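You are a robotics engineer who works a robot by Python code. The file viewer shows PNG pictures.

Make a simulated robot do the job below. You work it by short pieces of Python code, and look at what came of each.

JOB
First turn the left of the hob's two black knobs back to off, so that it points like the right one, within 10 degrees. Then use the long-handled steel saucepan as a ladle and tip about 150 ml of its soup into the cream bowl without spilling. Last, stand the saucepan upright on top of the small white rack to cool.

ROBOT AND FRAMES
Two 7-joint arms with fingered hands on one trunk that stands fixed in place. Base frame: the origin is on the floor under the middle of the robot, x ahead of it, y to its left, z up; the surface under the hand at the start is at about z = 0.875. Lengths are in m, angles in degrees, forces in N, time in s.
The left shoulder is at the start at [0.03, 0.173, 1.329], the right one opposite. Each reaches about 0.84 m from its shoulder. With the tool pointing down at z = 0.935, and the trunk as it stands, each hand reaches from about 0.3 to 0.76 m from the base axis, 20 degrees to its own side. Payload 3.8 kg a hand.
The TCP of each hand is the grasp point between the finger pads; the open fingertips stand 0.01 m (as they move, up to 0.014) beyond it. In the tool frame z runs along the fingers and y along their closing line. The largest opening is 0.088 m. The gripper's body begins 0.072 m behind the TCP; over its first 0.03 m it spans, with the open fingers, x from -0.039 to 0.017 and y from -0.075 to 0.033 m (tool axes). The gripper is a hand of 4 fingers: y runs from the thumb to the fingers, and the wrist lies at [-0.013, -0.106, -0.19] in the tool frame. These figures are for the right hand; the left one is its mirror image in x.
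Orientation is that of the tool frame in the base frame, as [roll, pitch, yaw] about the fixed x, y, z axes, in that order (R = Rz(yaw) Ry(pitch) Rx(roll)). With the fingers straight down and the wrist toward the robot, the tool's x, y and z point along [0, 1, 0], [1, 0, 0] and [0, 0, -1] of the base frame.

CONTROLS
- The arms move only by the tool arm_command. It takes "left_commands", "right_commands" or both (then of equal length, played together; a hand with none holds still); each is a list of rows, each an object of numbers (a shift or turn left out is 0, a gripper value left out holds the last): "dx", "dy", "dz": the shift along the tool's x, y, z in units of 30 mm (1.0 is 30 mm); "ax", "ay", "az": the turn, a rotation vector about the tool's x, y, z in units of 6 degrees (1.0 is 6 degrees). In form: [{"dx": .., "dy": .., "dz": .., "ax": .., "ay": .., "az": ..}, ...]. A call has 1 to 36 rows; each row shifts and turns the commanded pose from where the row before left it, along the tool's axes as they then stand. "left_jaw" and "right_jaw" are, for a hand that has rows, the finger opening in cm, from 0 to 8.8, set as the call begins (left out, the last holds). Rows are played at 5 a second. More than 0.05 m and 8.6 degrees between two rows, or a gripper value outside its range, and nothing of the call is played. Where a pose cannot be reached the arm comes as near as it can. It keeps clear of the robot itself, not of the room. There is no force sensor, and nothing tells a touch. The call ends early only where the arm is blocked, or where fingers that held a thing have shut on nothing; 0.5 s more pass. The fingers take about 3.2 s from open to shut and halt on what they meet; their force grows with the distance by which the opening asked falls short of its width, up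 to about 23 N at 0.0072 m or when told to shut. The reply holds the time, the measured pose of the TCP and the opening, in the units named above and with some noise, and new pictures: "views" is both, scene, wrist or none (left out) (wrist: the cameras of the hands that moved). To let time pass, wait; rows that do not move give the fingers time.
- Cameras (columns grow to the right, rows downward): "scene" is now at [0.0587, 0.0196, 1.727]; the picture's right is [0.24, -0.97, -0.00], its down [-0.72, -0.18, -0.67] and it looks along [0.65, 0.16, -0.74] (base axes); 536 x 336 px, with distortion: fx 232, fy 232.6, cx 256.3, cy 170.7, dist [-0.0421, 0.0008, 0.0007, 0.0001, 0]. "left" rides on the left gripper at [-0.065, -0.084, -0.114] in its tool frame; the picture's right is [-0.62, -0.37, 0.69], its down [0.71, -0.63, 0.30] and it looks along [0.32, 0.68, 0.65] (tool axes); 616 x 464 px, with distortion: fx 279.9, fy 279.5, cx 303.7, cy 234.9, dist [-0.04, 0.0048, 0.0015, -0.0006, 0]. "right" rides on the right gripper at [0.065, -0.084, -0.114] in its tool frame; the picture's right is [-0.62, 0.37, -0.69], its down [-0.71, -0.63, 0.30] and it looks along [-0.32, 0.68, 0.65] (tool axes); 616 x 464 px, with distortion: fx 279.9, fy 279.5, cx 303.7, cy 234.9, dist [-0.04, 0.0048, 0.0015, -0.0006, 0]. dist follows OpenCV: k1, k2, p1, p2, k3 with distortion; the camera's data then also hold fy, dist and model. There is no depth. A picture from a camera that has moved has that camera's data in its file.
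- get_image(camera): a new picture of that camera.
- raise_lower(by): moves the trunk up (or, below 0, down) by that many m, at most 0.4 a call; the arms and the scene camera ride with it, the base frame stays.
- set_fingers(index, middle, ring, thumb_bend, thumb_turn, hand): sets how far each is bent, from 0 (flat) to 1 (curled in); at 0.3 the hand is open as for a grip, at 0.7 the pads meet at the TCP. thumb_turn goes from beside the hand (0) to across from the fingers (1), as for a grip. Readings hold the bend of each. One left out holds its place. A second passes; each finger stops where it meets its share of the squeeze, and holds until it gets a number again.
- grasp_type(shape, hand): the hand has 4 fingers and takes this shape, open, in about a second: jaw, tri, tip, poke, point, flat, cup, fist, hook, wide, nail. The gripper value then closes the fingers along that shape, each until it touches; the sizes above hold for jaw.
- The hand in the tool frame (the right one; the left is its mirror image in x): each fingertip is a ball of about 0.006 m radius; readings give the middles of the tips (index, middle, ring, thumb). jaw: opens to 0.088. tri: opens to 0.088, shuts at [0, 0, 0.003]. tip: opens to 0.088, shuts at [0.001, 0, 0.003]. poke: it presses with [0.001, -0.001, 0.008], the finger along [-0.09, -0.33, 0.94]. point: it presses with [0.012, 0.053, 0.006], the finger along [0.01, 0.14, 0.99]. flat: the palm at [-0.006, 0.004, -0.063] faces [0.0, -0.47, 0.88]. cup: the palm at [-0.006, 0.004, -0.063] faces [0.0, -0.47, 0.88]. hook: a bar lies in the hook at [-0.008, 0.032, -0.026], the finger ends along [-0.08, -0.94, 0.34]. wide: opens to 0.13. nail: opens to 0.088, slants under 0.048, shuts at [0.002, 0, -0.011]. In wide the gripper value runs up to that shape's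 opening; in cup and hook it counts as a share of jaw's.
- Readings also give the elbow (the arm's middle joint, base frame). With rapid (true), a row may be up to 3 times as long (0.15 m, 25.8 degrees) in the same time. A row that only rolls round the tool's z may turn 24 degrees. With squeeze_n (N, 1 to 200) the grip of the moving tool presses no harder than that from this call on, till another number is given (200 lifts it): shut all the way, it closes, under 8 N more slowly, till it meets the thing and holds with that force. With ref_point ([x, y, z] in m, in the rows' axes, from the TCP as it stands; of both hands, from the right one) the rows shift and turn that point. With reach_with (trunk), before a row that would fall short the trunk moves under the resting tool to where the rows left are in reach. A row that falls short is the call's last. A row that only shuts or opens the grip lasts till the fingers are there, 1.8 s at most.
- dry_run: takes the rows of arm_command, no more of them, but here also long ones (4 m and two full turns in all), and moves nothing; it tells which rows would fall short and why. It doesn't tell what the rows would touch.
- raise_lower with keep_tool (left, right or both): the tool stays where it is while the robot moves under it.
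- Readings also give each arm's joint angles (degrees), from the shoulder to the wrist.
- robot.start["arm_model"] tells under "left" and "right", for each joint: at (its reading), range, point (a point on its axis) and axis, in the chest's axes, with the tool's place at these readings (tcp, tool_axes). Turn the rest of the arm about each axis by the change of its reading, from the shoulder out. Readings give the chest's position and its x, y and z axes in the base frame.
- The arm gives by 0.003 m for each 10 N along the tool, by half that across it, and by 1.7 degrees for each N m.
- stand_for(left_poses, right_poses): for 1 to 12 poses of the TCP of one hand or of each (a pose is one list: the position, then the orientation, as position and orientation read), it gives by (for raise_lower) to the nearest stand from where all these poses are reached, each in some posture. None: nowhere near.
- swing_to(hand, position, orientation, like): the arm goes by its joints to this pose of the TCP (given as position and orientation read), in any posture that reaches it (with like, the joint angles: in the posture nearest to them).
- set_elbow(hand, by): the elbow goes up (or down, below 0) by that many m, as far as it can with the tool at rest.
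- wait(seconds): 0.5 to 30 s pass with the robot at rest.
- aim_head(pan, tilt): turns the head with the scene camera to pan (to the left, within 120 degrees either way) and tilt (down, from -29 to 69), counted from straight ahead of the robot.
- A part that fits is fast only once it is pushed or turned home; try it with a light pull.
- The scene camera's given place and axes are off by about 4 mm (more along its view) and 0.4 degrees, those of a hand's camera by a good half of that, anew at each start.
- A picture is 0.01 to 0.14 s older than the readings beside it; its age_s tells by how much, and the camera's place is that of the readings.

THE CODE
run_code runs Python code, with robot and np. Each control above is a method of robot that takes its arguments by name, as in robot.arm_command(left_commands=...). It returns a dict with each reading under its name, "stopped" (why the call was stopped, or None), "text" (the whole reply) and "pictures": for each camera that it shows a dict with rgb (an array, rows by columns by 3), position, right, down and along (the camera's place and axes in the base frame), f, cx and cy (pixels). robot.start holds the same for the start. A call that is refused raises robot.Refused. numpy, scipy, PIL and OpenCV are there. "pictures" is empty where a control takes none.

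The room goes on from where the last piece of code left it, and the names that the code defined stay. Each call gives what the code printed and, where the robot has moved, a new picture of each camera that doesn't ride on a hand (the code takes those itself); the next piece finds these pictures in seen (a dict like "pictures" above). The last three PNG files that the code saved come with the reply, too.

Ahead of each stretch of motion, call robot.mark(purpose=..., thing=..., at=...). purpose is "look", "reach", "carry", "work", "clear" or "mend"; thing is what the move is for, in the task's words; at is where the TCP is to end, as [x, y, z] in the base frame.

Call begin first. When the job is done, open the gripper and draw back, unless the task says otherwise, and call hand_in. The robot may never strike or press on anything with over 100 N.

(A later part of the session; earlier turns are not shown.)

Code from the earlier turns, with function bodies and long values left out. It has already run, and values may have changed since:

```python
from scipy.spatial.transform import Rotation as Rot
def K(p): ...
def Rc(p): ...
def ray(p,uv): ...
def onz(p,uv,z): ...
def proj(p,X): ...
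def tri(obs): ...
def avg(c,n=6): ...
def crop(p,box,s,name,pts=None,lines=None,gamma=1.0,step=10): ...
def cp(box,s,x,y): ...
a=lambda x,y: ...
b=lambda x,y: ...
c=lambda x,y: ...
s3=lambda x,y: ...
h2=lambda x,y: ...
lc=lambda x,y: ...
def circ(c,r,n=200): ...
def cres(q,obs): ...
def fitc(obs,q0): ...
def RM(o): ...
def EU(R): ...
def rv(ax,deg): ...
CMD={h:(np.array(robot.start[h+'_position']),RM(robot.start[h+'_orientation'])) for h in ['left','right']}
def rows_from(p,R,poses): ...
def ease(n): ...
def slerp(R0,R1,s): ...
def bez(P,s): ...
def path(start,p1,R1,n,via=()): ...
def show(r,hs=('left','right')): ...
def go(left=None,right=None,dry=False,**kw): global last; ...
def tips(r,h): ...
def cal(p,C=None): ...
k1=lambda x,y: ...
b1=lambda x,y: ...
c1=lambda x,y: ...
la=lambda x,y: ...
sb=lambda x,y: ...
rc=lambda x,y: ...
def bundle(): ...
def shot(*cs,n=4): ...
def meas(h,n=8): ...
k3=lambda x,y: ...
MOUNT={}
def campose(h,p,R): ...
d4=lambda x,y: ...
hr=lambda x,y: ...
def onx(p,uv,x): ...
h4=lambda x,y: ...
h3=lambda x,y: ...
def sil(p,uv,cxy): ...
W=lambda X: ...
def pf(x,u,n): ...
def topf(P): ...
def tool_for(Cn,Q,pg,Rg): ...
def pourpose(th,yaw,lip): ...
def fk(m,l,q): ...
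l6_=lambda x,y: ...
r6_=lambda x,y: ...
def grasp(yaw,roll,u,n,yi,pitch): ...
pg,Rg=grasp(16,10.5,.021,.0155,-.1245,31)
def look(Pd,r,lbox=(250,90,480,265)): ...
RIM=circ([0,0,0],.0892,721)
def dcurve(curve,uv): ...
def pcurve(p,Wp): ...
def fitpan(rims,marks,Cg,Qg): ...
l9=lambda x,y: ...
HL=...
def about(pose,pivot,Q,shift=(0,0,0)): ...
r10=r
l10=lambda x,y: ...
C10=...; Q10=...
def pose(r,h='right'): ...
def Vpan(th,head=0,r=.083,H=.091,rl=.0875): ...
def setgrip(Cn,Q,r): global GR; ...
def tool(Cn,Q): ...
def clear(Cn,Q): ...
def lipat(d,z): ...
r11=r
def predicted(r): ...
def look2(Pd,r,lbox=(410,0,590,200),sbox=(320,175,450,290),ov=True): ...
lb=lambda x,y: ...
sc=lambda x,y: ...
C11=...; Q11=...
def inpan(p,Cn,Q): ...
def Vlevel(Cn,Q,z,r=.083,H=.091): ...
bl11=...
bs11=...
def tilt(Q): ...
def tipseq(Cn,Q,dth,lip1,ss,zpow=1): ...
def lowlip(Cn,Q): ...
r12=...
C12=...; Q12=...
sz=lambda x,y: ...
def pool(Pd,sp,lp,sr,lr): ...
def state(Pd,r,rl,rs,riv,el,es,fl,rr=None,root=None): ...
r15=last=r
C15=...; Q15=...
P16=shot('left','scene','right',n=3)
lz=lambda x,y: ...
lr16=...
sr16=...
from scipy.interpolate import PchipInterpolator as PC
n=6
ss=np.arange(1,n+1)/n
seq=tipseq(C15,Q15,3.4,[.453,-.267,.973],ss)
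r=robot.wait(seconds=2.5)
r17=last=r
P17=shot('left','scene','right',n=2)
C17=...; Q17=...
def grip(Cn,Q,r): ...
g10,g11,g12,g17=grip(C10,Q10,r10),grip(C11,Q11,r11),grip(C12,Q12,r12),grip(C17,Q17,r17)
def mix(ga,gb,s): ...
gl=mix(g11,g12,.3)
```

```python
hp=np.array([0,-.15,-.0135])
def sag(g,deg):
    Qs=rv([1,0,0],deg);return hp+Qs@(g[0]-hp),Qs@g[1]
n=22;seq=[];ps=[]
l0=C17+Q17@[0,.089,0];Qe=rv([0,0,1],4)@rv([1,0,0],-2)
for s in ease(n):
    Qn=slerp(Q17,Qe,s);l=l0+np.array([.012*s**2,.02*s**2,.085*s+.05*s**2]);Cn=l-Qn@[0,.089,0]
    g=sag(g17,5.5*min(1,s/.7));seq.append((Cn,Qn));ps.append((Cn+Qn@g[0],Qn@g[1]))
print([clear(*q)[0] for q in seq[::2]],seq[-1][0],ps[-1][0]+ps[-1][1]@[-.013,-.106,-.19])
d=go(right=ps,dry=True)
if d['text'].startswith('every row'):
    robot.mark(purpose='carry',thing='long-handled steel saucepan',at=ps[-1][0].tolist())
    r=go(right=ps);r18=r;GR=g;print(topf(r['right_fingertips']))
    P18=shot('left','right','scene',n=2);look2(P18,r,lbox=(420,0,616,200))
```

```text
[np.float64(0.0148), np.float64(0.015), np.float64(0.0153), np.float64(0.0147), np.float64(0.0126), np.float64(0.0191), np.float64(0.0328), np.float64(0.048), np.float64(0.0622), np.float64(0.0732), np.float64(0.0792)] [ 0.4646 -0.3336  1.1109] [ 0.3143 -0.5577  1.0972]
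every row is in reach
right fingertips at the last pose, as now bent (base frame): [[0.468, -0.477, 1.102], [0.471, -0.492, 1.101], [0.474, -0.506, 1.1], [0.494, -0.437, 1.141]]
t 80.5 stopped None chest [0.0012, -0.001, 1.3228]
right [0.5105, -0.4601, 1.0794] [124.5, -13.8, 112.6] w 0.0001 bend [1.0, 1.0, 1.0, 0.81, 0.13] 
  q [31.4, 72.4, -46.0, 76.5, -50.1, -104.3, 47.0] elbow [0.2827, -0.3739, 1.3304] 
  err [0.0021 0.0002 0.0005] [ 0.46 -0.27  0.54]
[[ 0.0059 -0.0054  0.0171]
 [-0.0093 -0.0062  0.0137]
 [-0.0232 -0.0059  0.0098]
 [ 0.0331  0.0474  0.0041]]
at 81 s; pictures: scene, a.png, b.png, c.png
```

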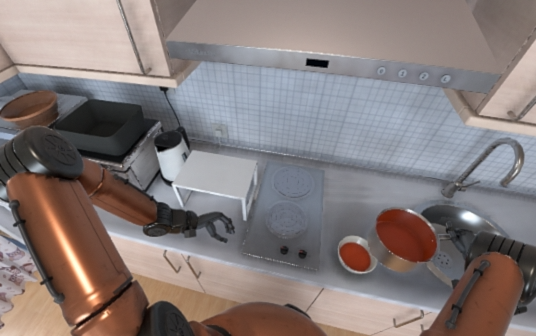

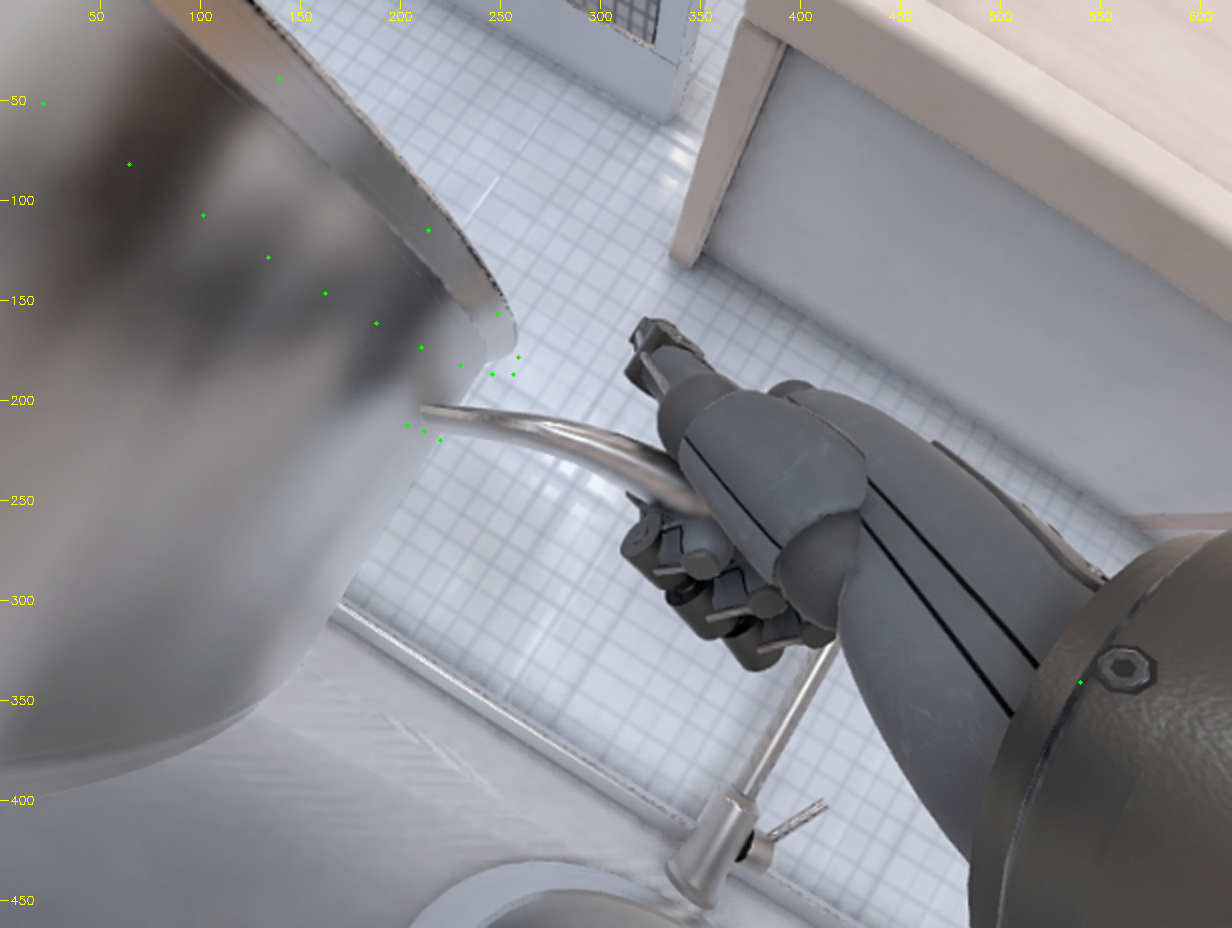

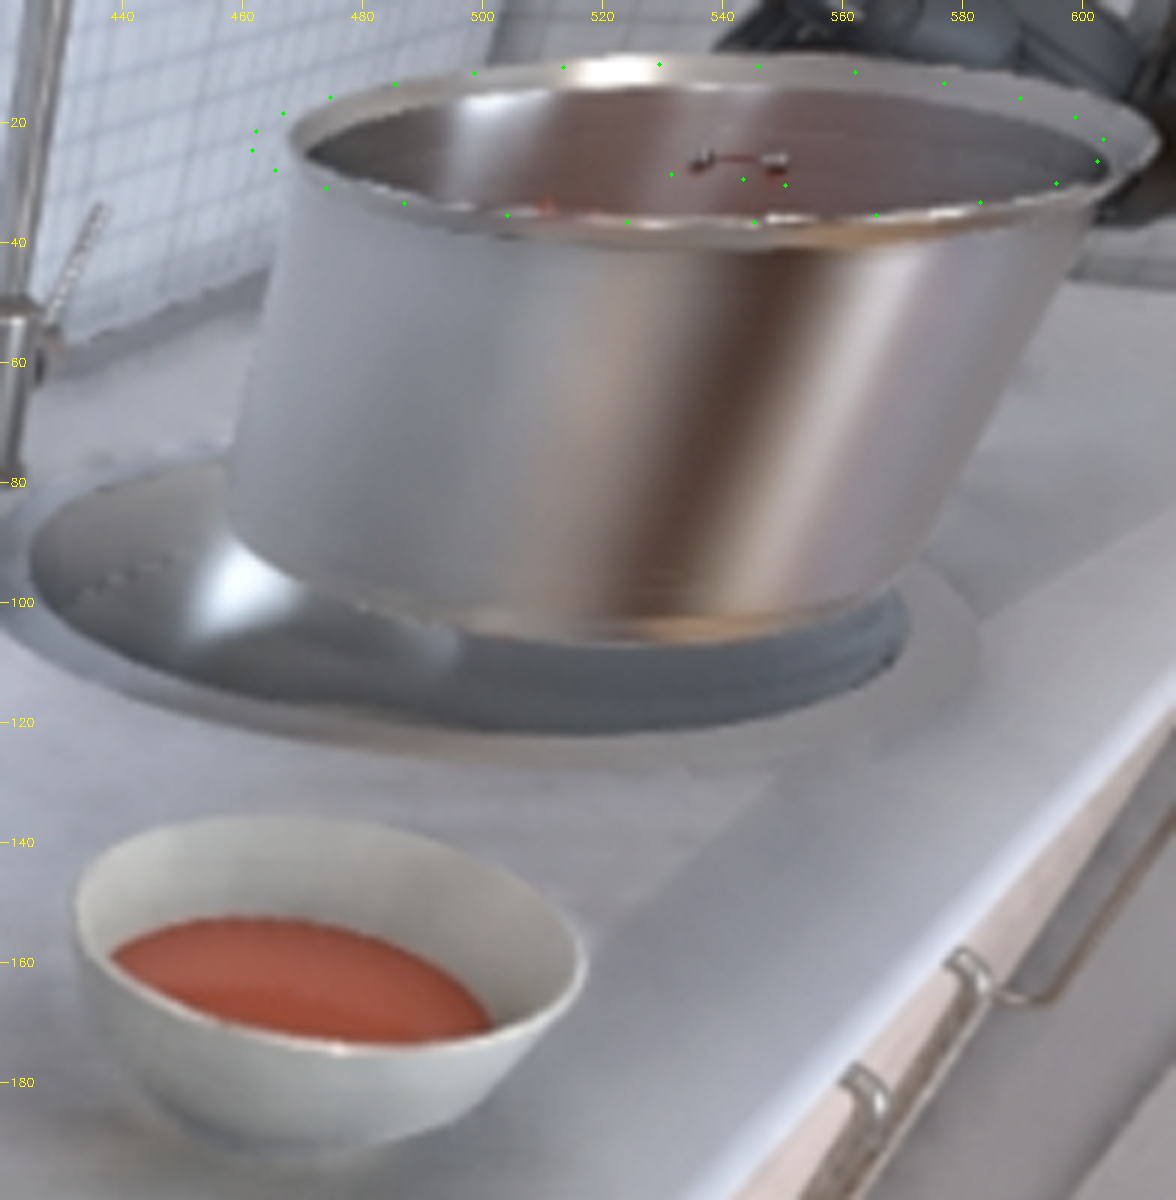

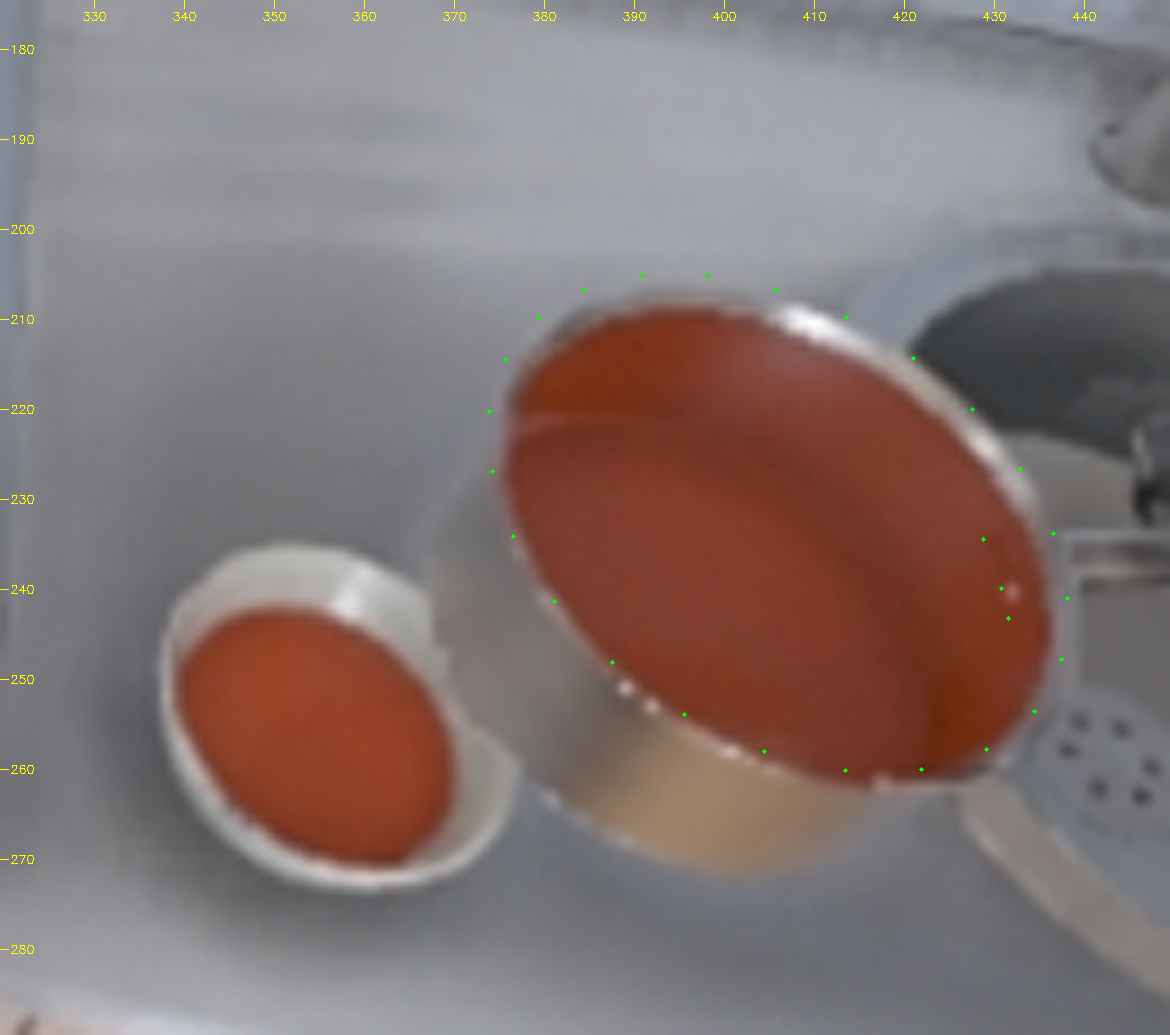

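```python
lc_=lambda x,y:cp((420,0),6,x,y)
pool(P18,[sc(*q) for q in [(180,665),(205,630),(245,610),(290,605),(340,618),(390,650),(430,695),(453,750),(455,800),(438,840),(412,860)]],[lc_(*q) for q in [(113,955),(150,934),(200,920),(255,915),(320,921),(380,938),(430,963),(470,995),(490,1022)]],bs11+sr16,lr16+bl11)
Lq,Sq=cal(P18['left']),cal(P18['scene'])
C18,Q18=fitpan([(Lq,[lc_(*q) for q in [(286,140),(330,105),(420,77),(540,58),(680,51),(820,54),(950,66),(1070,89),(1140,117),(1162,145),(1100,184),(1000,205),(900,215),(780,220),(660,218),(500,207),(380,188)]],1),
 (Sq,[sc(*q) for q in [(498,440),(520,360),(580,312),(680,290),(800,305),(910,360),(995,440),(1050,530),(1066,640),(1040,725),(980,772),(880,787),(730,750),(628,688),(550,600),(510,520)]],1)],
 [(Lq,'riv1',lc_(702,160),1),(Lq,'riv2',lc_(776,162),1)],*predicted(r18))
g18=grip(C18,Q18,r18);GR=g18;print(g18[0],np.degrees(Rot.from_matrix(g18[1]@Rg.T).as_rotvec()).round(1))
pm,Rm=pose(r18);print(topf((C18+HL@Q18.T-pm)@Rm))
CMD['right']=pose(r18)
Qr=rv([0,0,1],10);Cr=np.array([.621,.312,1.128]);Ca=Cr+[0,0,.035]
n=32
seq=[(bez([C18,C18+[.10,.10,.075],Ca+[.01,-.2,.035],Ca+[0,-.03,.03],Ca],s),slerp(Q18,Qr,s)) for s in ease(n)]
ps=[tool(*q) for q in seq]
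pl,Rl=pose(r18,'left');LH=pl+np.array([[0,.04,-.03],[.03,.035,-.06],[0,.02,.005],[.023,.02,0],[0,.03,-.07],[.013,-.106,-.19]])@Rl.T
for (Cn,Q),(p_,R_) in list(zip(seq,ps))[1::2]:
    w_=p_+R_@[-.013,-.106,-.19];c_=p_+R_@MOUNT['right'][0]
    print(Cn,'wrist',w_.round(3),'to left hand',np.linalg.norm(LH-w_,axis=1).min().round(3),np.linalg.norm(LH-c_,axis=1).min().round(3))
d=go(right=ps+[tool(Cr,Qr)],dry=True)
```

```text
bowl rim [ 0.45   -0.2485  0.9366  0.0681] 0.5
both depth below rim 0.0288 z,r [0.9078 0.0553] 0.36
scene depth below rim 0.0266 z,r [0.91   0.0557] 0.09
left depth below rim 0.0274 z,r [0.9091 0.0532] 0.28
free (array([ 0.4507, -0.2497,  0.9072,  0.0552]), np.float64(0.34))
pan [ 0.4572 -0.334   1.1144] euler [-2.2 -0.4  5.6] normal [-0.0105  0.0373  0.9992] tilt 2.2 rms 0.59 lowest 1.0174
[ 0.0405 -0.1292 -0.0402] [ 12.6 -18.5  -4.5]
[[ 0.0355  0.0047  0.0292]
 [ 0.0091  0.0018  0.0162]
 [-0.0052 -0.0004  0.0105]
 [-0.0199 -0.0026  0.0045]
 [-0.0326 -0.0043 -0.0011]
 [-0.046  -0.0057 -0.0079]]
[ 0.461  -0.3301  1.1172] wrist [ 0.321 -0.556  1.099] to left hand 0.73 0.626
[ 0.4722 -0.3168  1.1253] wrist [ 0.333 -0.543  1.107] to left hand 0.717 0.613
[ 0.4897 -0.2908  1.137 ] wrist [ 0.351 -0.517  1.118] to left hand 0.691 0.588
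[ 0.5118 -0.2489  1.1504] wrist [ 0.374 -0.476  1.131] to left hand 0.651 0.55
[ 0.5362 -0.1897  1.1636] wrist [ 0.4   -0.417  1.144] to left hand 0.595 0.496
[ 0.5603 -0.1154  1.1747] wrist [ 0.426 -0.344  1.154] to left hand 0.526 0.431
[ 0.5817 -0.032   1.1827] wrist [ 0.449 -0.261  1.162] to left hand 0.451 0.36
[0.5986 0.0526 1.1872] wrist [ 0.467 -0.178  1.165] to left hand 0.376 0.291
[0.6102 0.1303 1.1883] wrist [ 0.481 -0.101  1.166] to left hand 0.31 0.23
[0.6171 0.1949 1.1865] wrist [ 0.489 -0.037  1.163] to left hand 0.254 0.187
[0.6202 0.2434 1.1826] wrist [0.494 0.011 1.159] to left hand 0.214 0.162
[0.6212 0.2762 1.1775] wrist [0.496 0.043 1.153] to left hand 0.187 0.15
[0.6212 0.2959 1.1721] wrist [0.497 0.062 1.147] to left hand 0.172 0.144
[0.6211 0.3062 1.1674] wrist [0.498 0.072 1.142] to left hand 0.163 0.141
[0.621  0.3108 1.1641] wrist [0.498 0.076 1.139] to left hand 0.159 0.14
[0.621 0.312 1.163] wrist [0.498 0.077 1.138] to left hand 0.158 0.14
every row is in reach
right fingertips at the last pose, as now bent (base frame): [[0.643, 0.17, 1.105], [0.647, 0.155, 1.104], [0.652, 0.142, 1.104], [0.672, 0.203, 1.148]]
at 81 s; pictures: scene
```

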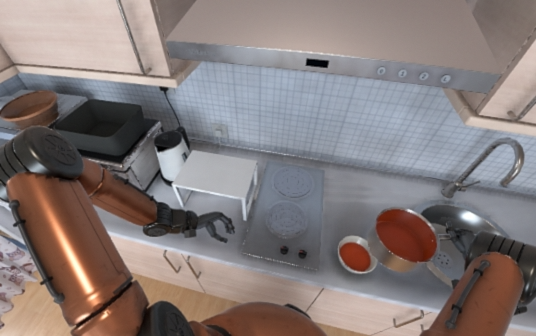

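```python
robot.mark(purpose='carry',thing='long-handled steel saucepan',at=tool(Cr,Qr)[0].tolist())
r=go(right=ps);r19=r;print(topf(r['right_fingertips']))
RACK=np.array([[.521,.175,1.034],[.721,.176,1.034],[.720,.467,1.034],[.520,.467,1.034],[.521,.175,1.034]])
RACKL=np.concatenate([np.linspace(RACK[i],RACK[i+1],30) for i in range(4)])
def look3(Pd,r,ov=True):
    Cn,Q=predicted(r)
    f=lambda k:dict(pts=np.r_[pcurve(cal(Pd[k]),Cn+RIM[::30]@Q.T),pcurve(cal(Pd[k]),Cn+circ([0,0,-.094],.081,25)@Q.T),pcurve(cal(Pd[k]),RACKL[::3])]) if ov else {}
    crop(Pd['right'],(0,0,616,464),2,'a.png',gamma=.8,step=50,**f('right'))
    crop(Pd['left'],(0,20,260,320),4,'b.png',gamma=.8,step=20,**f('left'))
    crop(Pd['scene'],(160,110,290,225),9,'c.png',gamma=.9,**f('scene'))
P19=shot('left','right','scene',n=2);look3(P19,r)
```

```text
t 87.4 stopped None chest [0.0008, -0.0001, 1.3231]
right [0.6841, 0.1915, 1.1187] [124.5, -15.8, 116.9] w 0.0001 bend [1.0, 1.0, 1.0, 0.81, 0.13] 
  q [-29.2, 88.4, -15.9, 64.1, 1.5, -55.4, 13.0] elbow [0.3186, -0.0256, 1.3497] 
  err [ 0.0008 -0.0003 -0.0041] [-0.31  0.14 -0.09]
[[ 0.0059 -0.0054  0.0171]
 [-0.0093 -0.0062  0.0137]
 [-0.0232 -0.0059  0.0098]
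 [ 0.0331  0.0474  0.0041]]
at 87 s; pictures: scene, a.png, b.png, c.png
```

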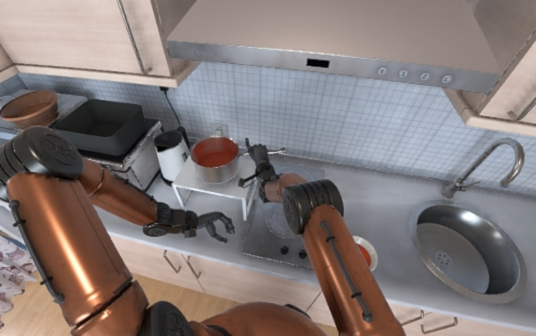

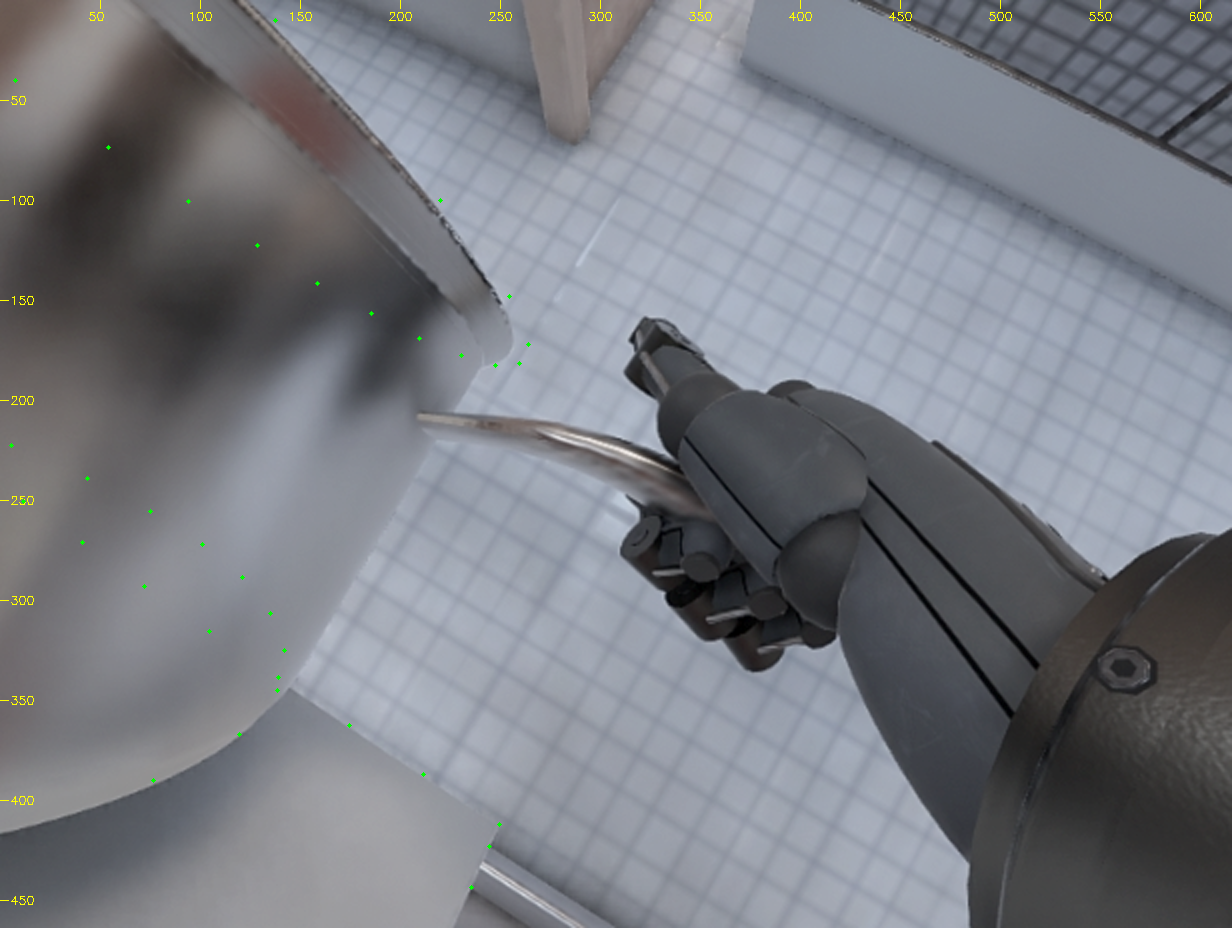

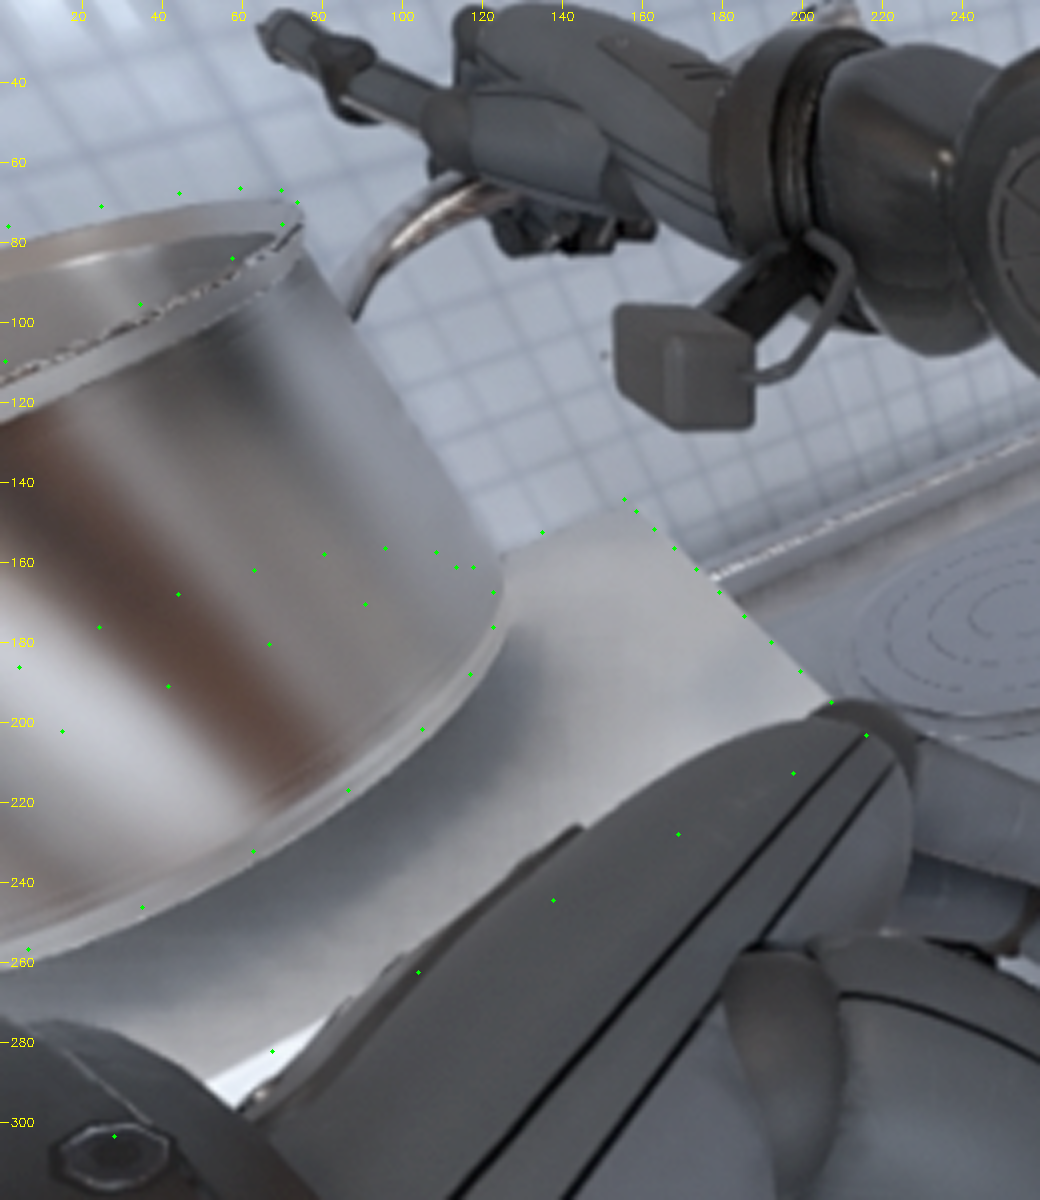

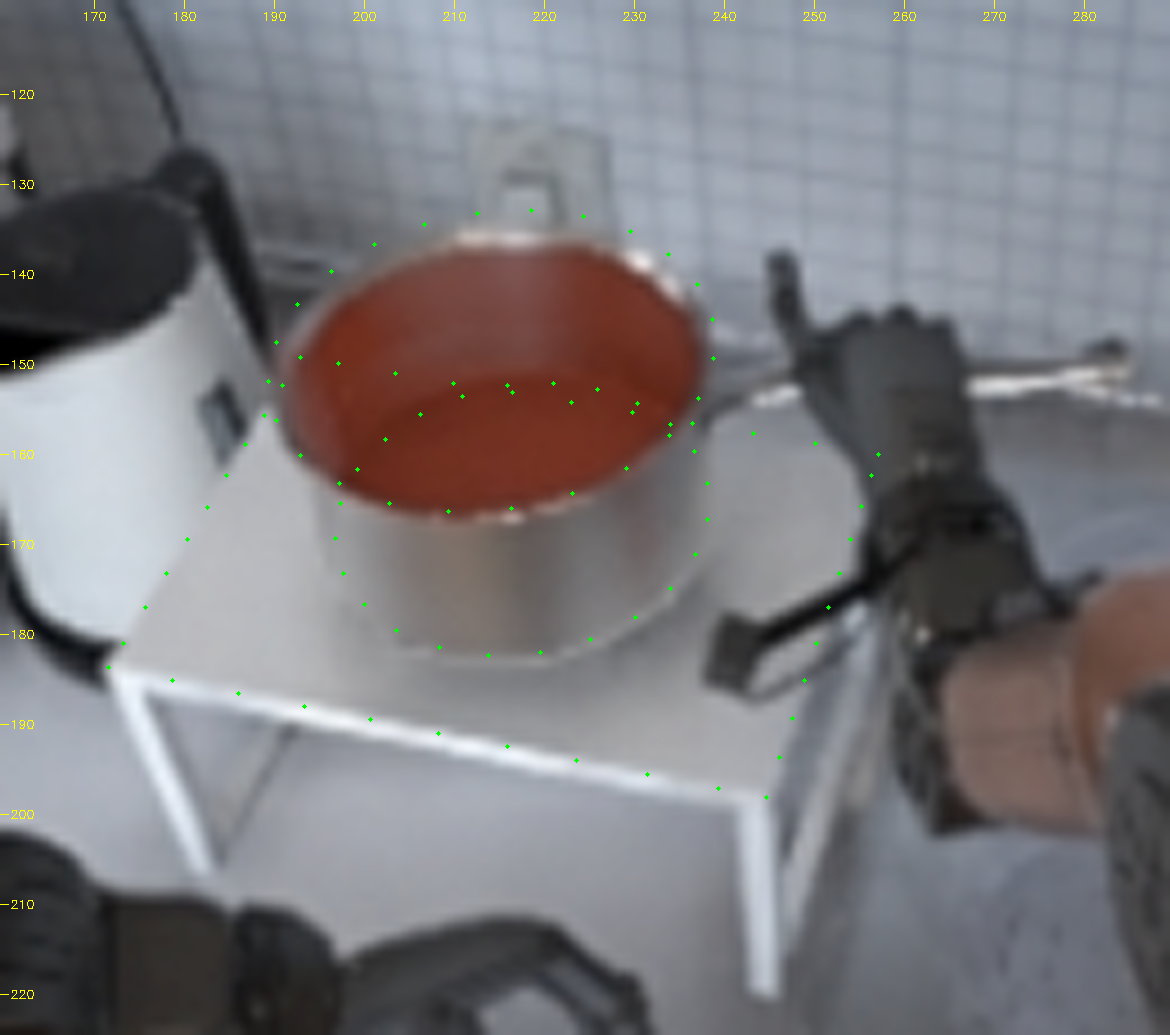

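```python
l3=lambda x,y:cp((0,20),4,x,y);s3_=lambda x,y:cp((160,110),9,x,y)
Lq,Sq,Rq=[cal(P19[k]) for k in('left','scene','right')]
C19,Q19=fitpan([(Lq,[l3(*q) for q in [(5,240),(100,218),(190,204),(270,198),(303,212),(285,238),(220,281),(130,327),(40,368),(3,382)]],1),
 (Sq,[s3_(*q) for q in [(270,390),(295,318),(360,265),(460,233),(540,231),(640,254),(690,295),(712,350),(690,420),(620,478),(515,518),(420,517),(340,492),(290,450)]],1.5),
 (Rq,[h2(*q) for q in [(250,8),(320,80),(390,158),(445,222),(485,280),(508,320)]],.3)],[(Rq,'root',h2(416,414),.3)],*predicted(r19))
setgrip(C19,Q19,r19);CMD['right']=pose(r19)
Qr=rv([0,0,1],EU(Q19)[2])@rv([1,0,0],-.7);Cr=np.array([.620,C19[1],1.1262])
print(Cr-C19)
if np.linalg.norm(Cr-C19)<.04 and tilt(Q19)<5:
    pe,Re=tool(Cr,Qr)
    robot.mark(purpose='carry',thing='long-handled steel saucepan',at=pe.tolist())
    r=go(right=path(CMD['right'],pe,Re,9));r20=r;print(topf(r['right_fingertips']))
    P20=shot('left','right','scene',n=2);look3(P20,r)
```

```text
pan [0.6186 0.3122 1.1556] euler [-1.1  0.6 12.3] normal [0.0054 0.0202 0.9998] tilt 1.2 rms 0.62 lowest 1.0599
[ 0.0014  0.     -0.0294]
t 89.5 stopped None chest [0.0008, -0.0001, 1.3231]
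right [0.6862, 0.192, 1.0887] [123.6, -15.9, 117.2] w 0.0001 bend [1.0, 1.0, 1.0, 0.81, 0.13] 
  q [-27.2, 94.0, -15.7, 58.0, 1.1, -56.1, 13.2] elbow [0.3165, -0.0237, 1.3207] 
  err [ 0.0004  0.0002 -0.0001] [ 0.01 -0.27  0.05]
[[ 0.0059 -0.0054  0.0171]
 [-0.0093 -0.0062  0.0137]
 [-0.0232 -0.0059  0.0098]
 [ 0.0331  0.0474  0.0041]]
at 89 s; pictures: scene, a.png, b.png, c.png
```

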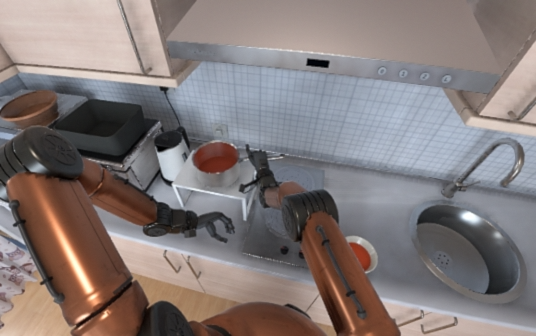

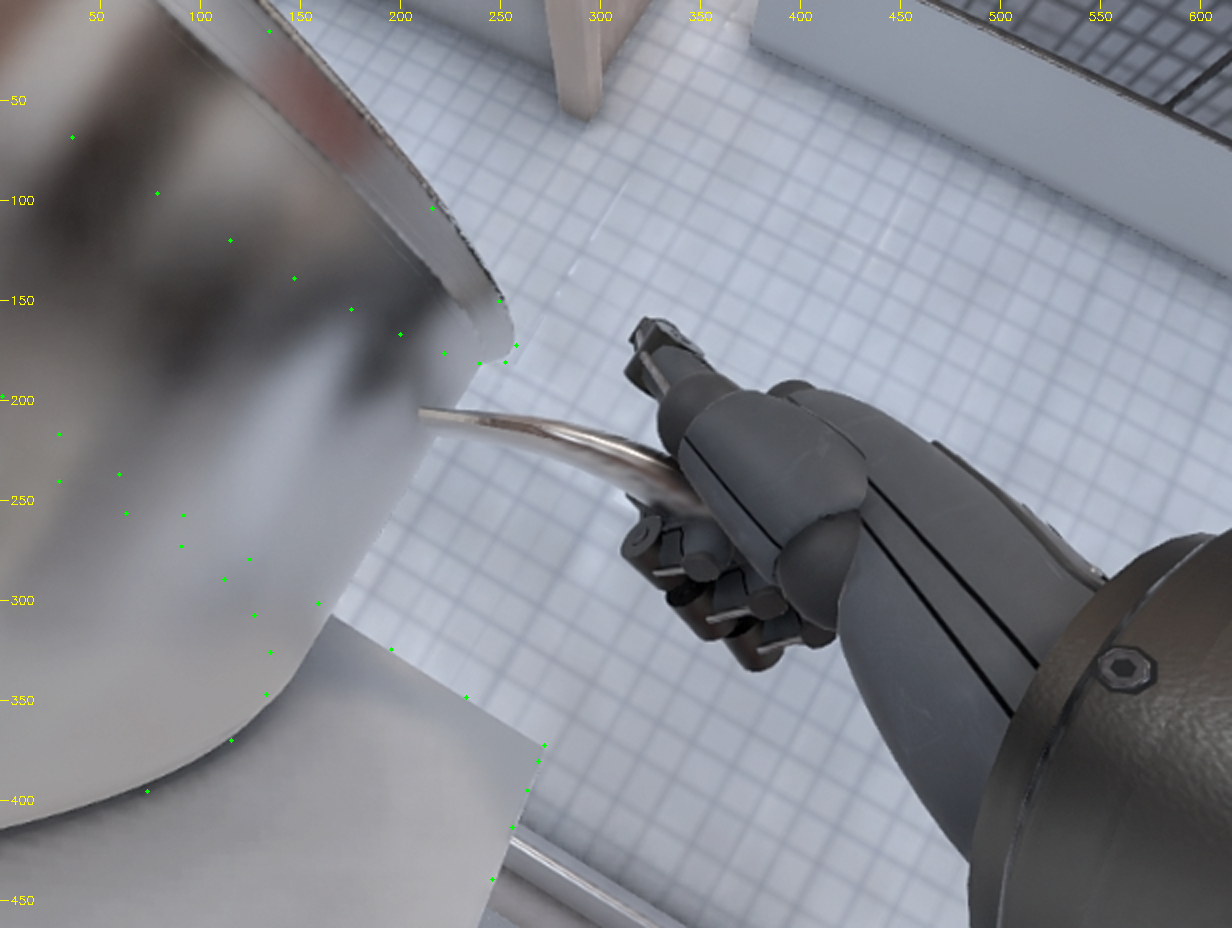

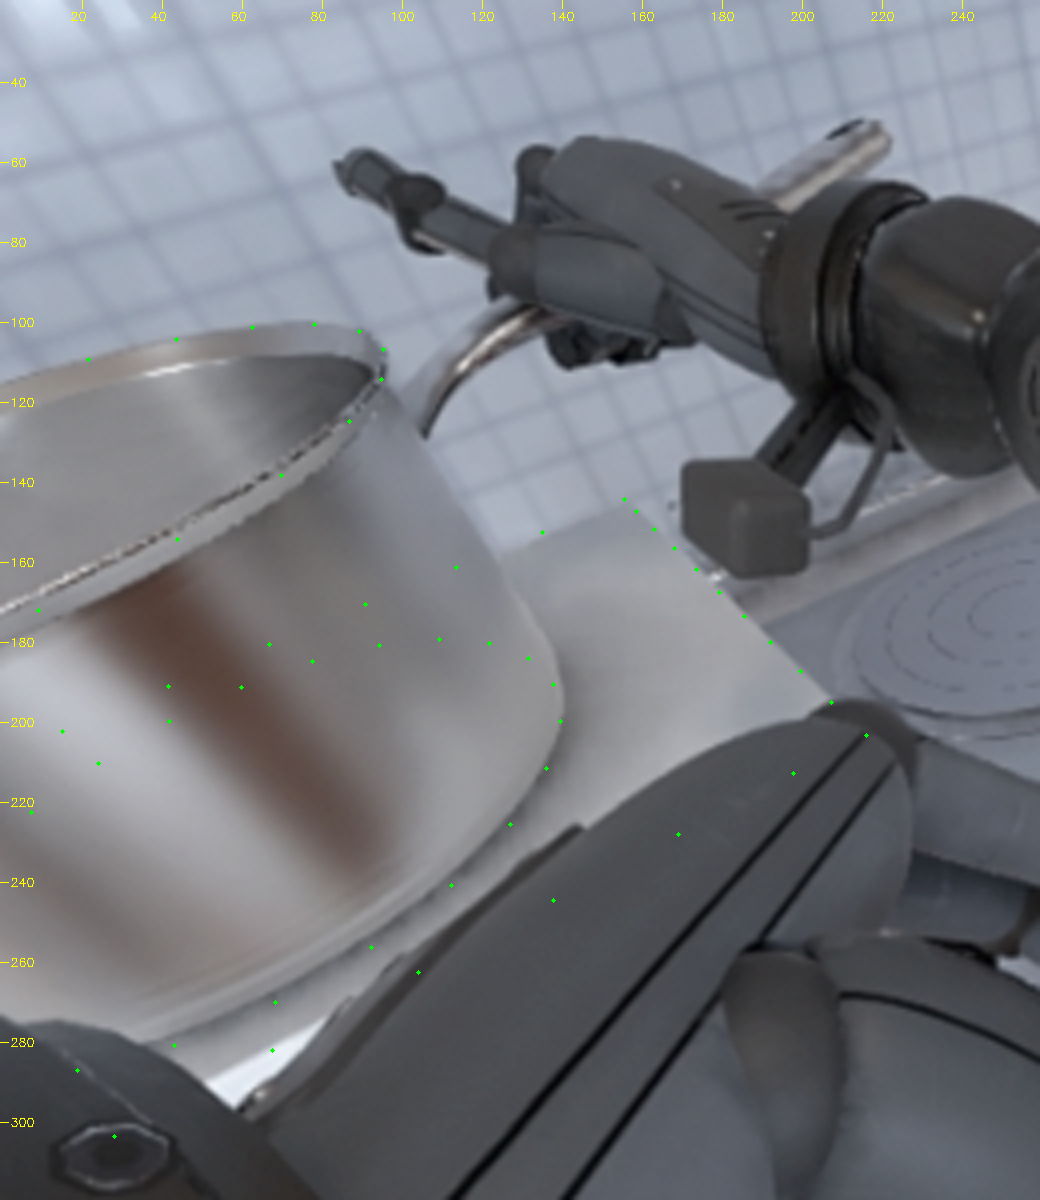

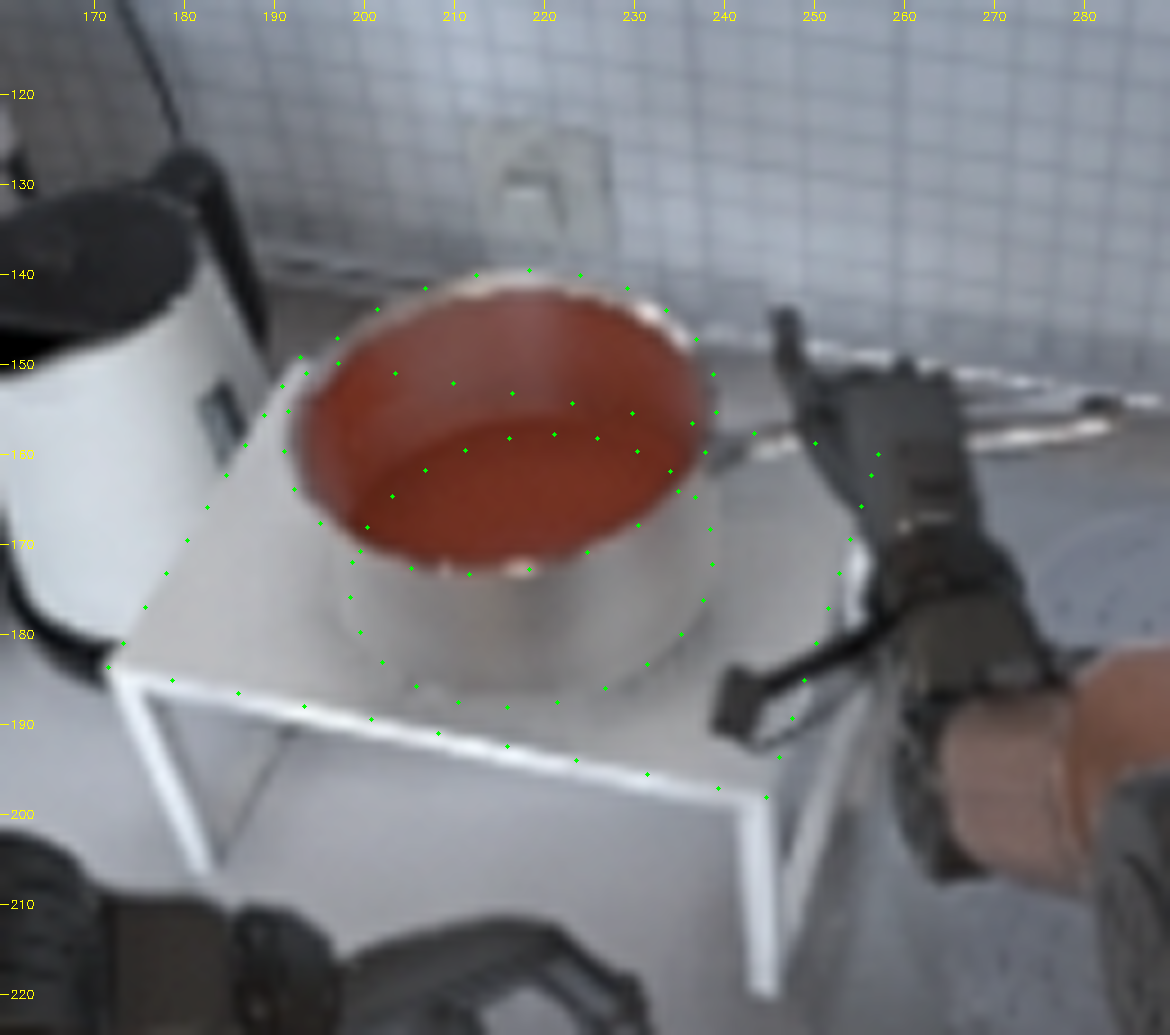

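```python
C20,Q20=predicted(r20);CMD['right']=pose(r20)
pe_=C20+Q20@HL[4];ps=[]
for i in range(1,11):
    a1=min(1,i/3);a2=np.clip((i-2)/7,0,1);a2=a2*a2*(3-2*a2)
    ps.append(about(CMD['right'],pe_,rv(Q20[:,1],8*a2)@rv(Q20[:,0],-6*a1),-.006*a2*Q20[:,0]))
rimP=C20+RIM@Q20.T
print([round(np.linalg.norm(rimP-(ps[-1][0]+ps[-1][1]@q),axis=1).min(),3) for q in (pf(.0435,.0465,.0075),pf(.039,.034,.0063),MOUNT['right'][0])])
robot.mark(purpose='clear',thing='long-handled steel saucepan',at=ps[-1][0].tolist())
r=go(right=ps,right_jaw=8.8);r21=r;print(topf(r['right_fingertips']))
setgrip(C20,Q20,r21)
P21=shot('left','right','scene',n=2);look3(P21,r)
```

```text
[np.float64(0.021), np.float64(0.023), np.float64(0.077)]
t 92.1 stopped None chest [0.0008, 0.0002, 1.3238]
right [0.6747, 0.185, 1.0772] [133.0, -12.0, 115.3] w 0.0397 bend [0.59, 0.53, 0.58, 0.72, 0.13] 
  q [-29.2, 89.1, -16.6, 64.6, 1.6, -48.3, 10.0] elbow [0.3164, -0.0239, 1.347] 
  err [-0.0017 -0.0016 -0.0011] [ 0.04 -0.06  0.09]
[[ 0.0068  0.0445  0.0317]
 [-0.0089  0.049   0.0351]
 [-0.0237  0.043   0.0345]
 [ 0.0406  0.046   0.0065]]
at 92 s; pictures: scene, a.png, b.png, c.png
```

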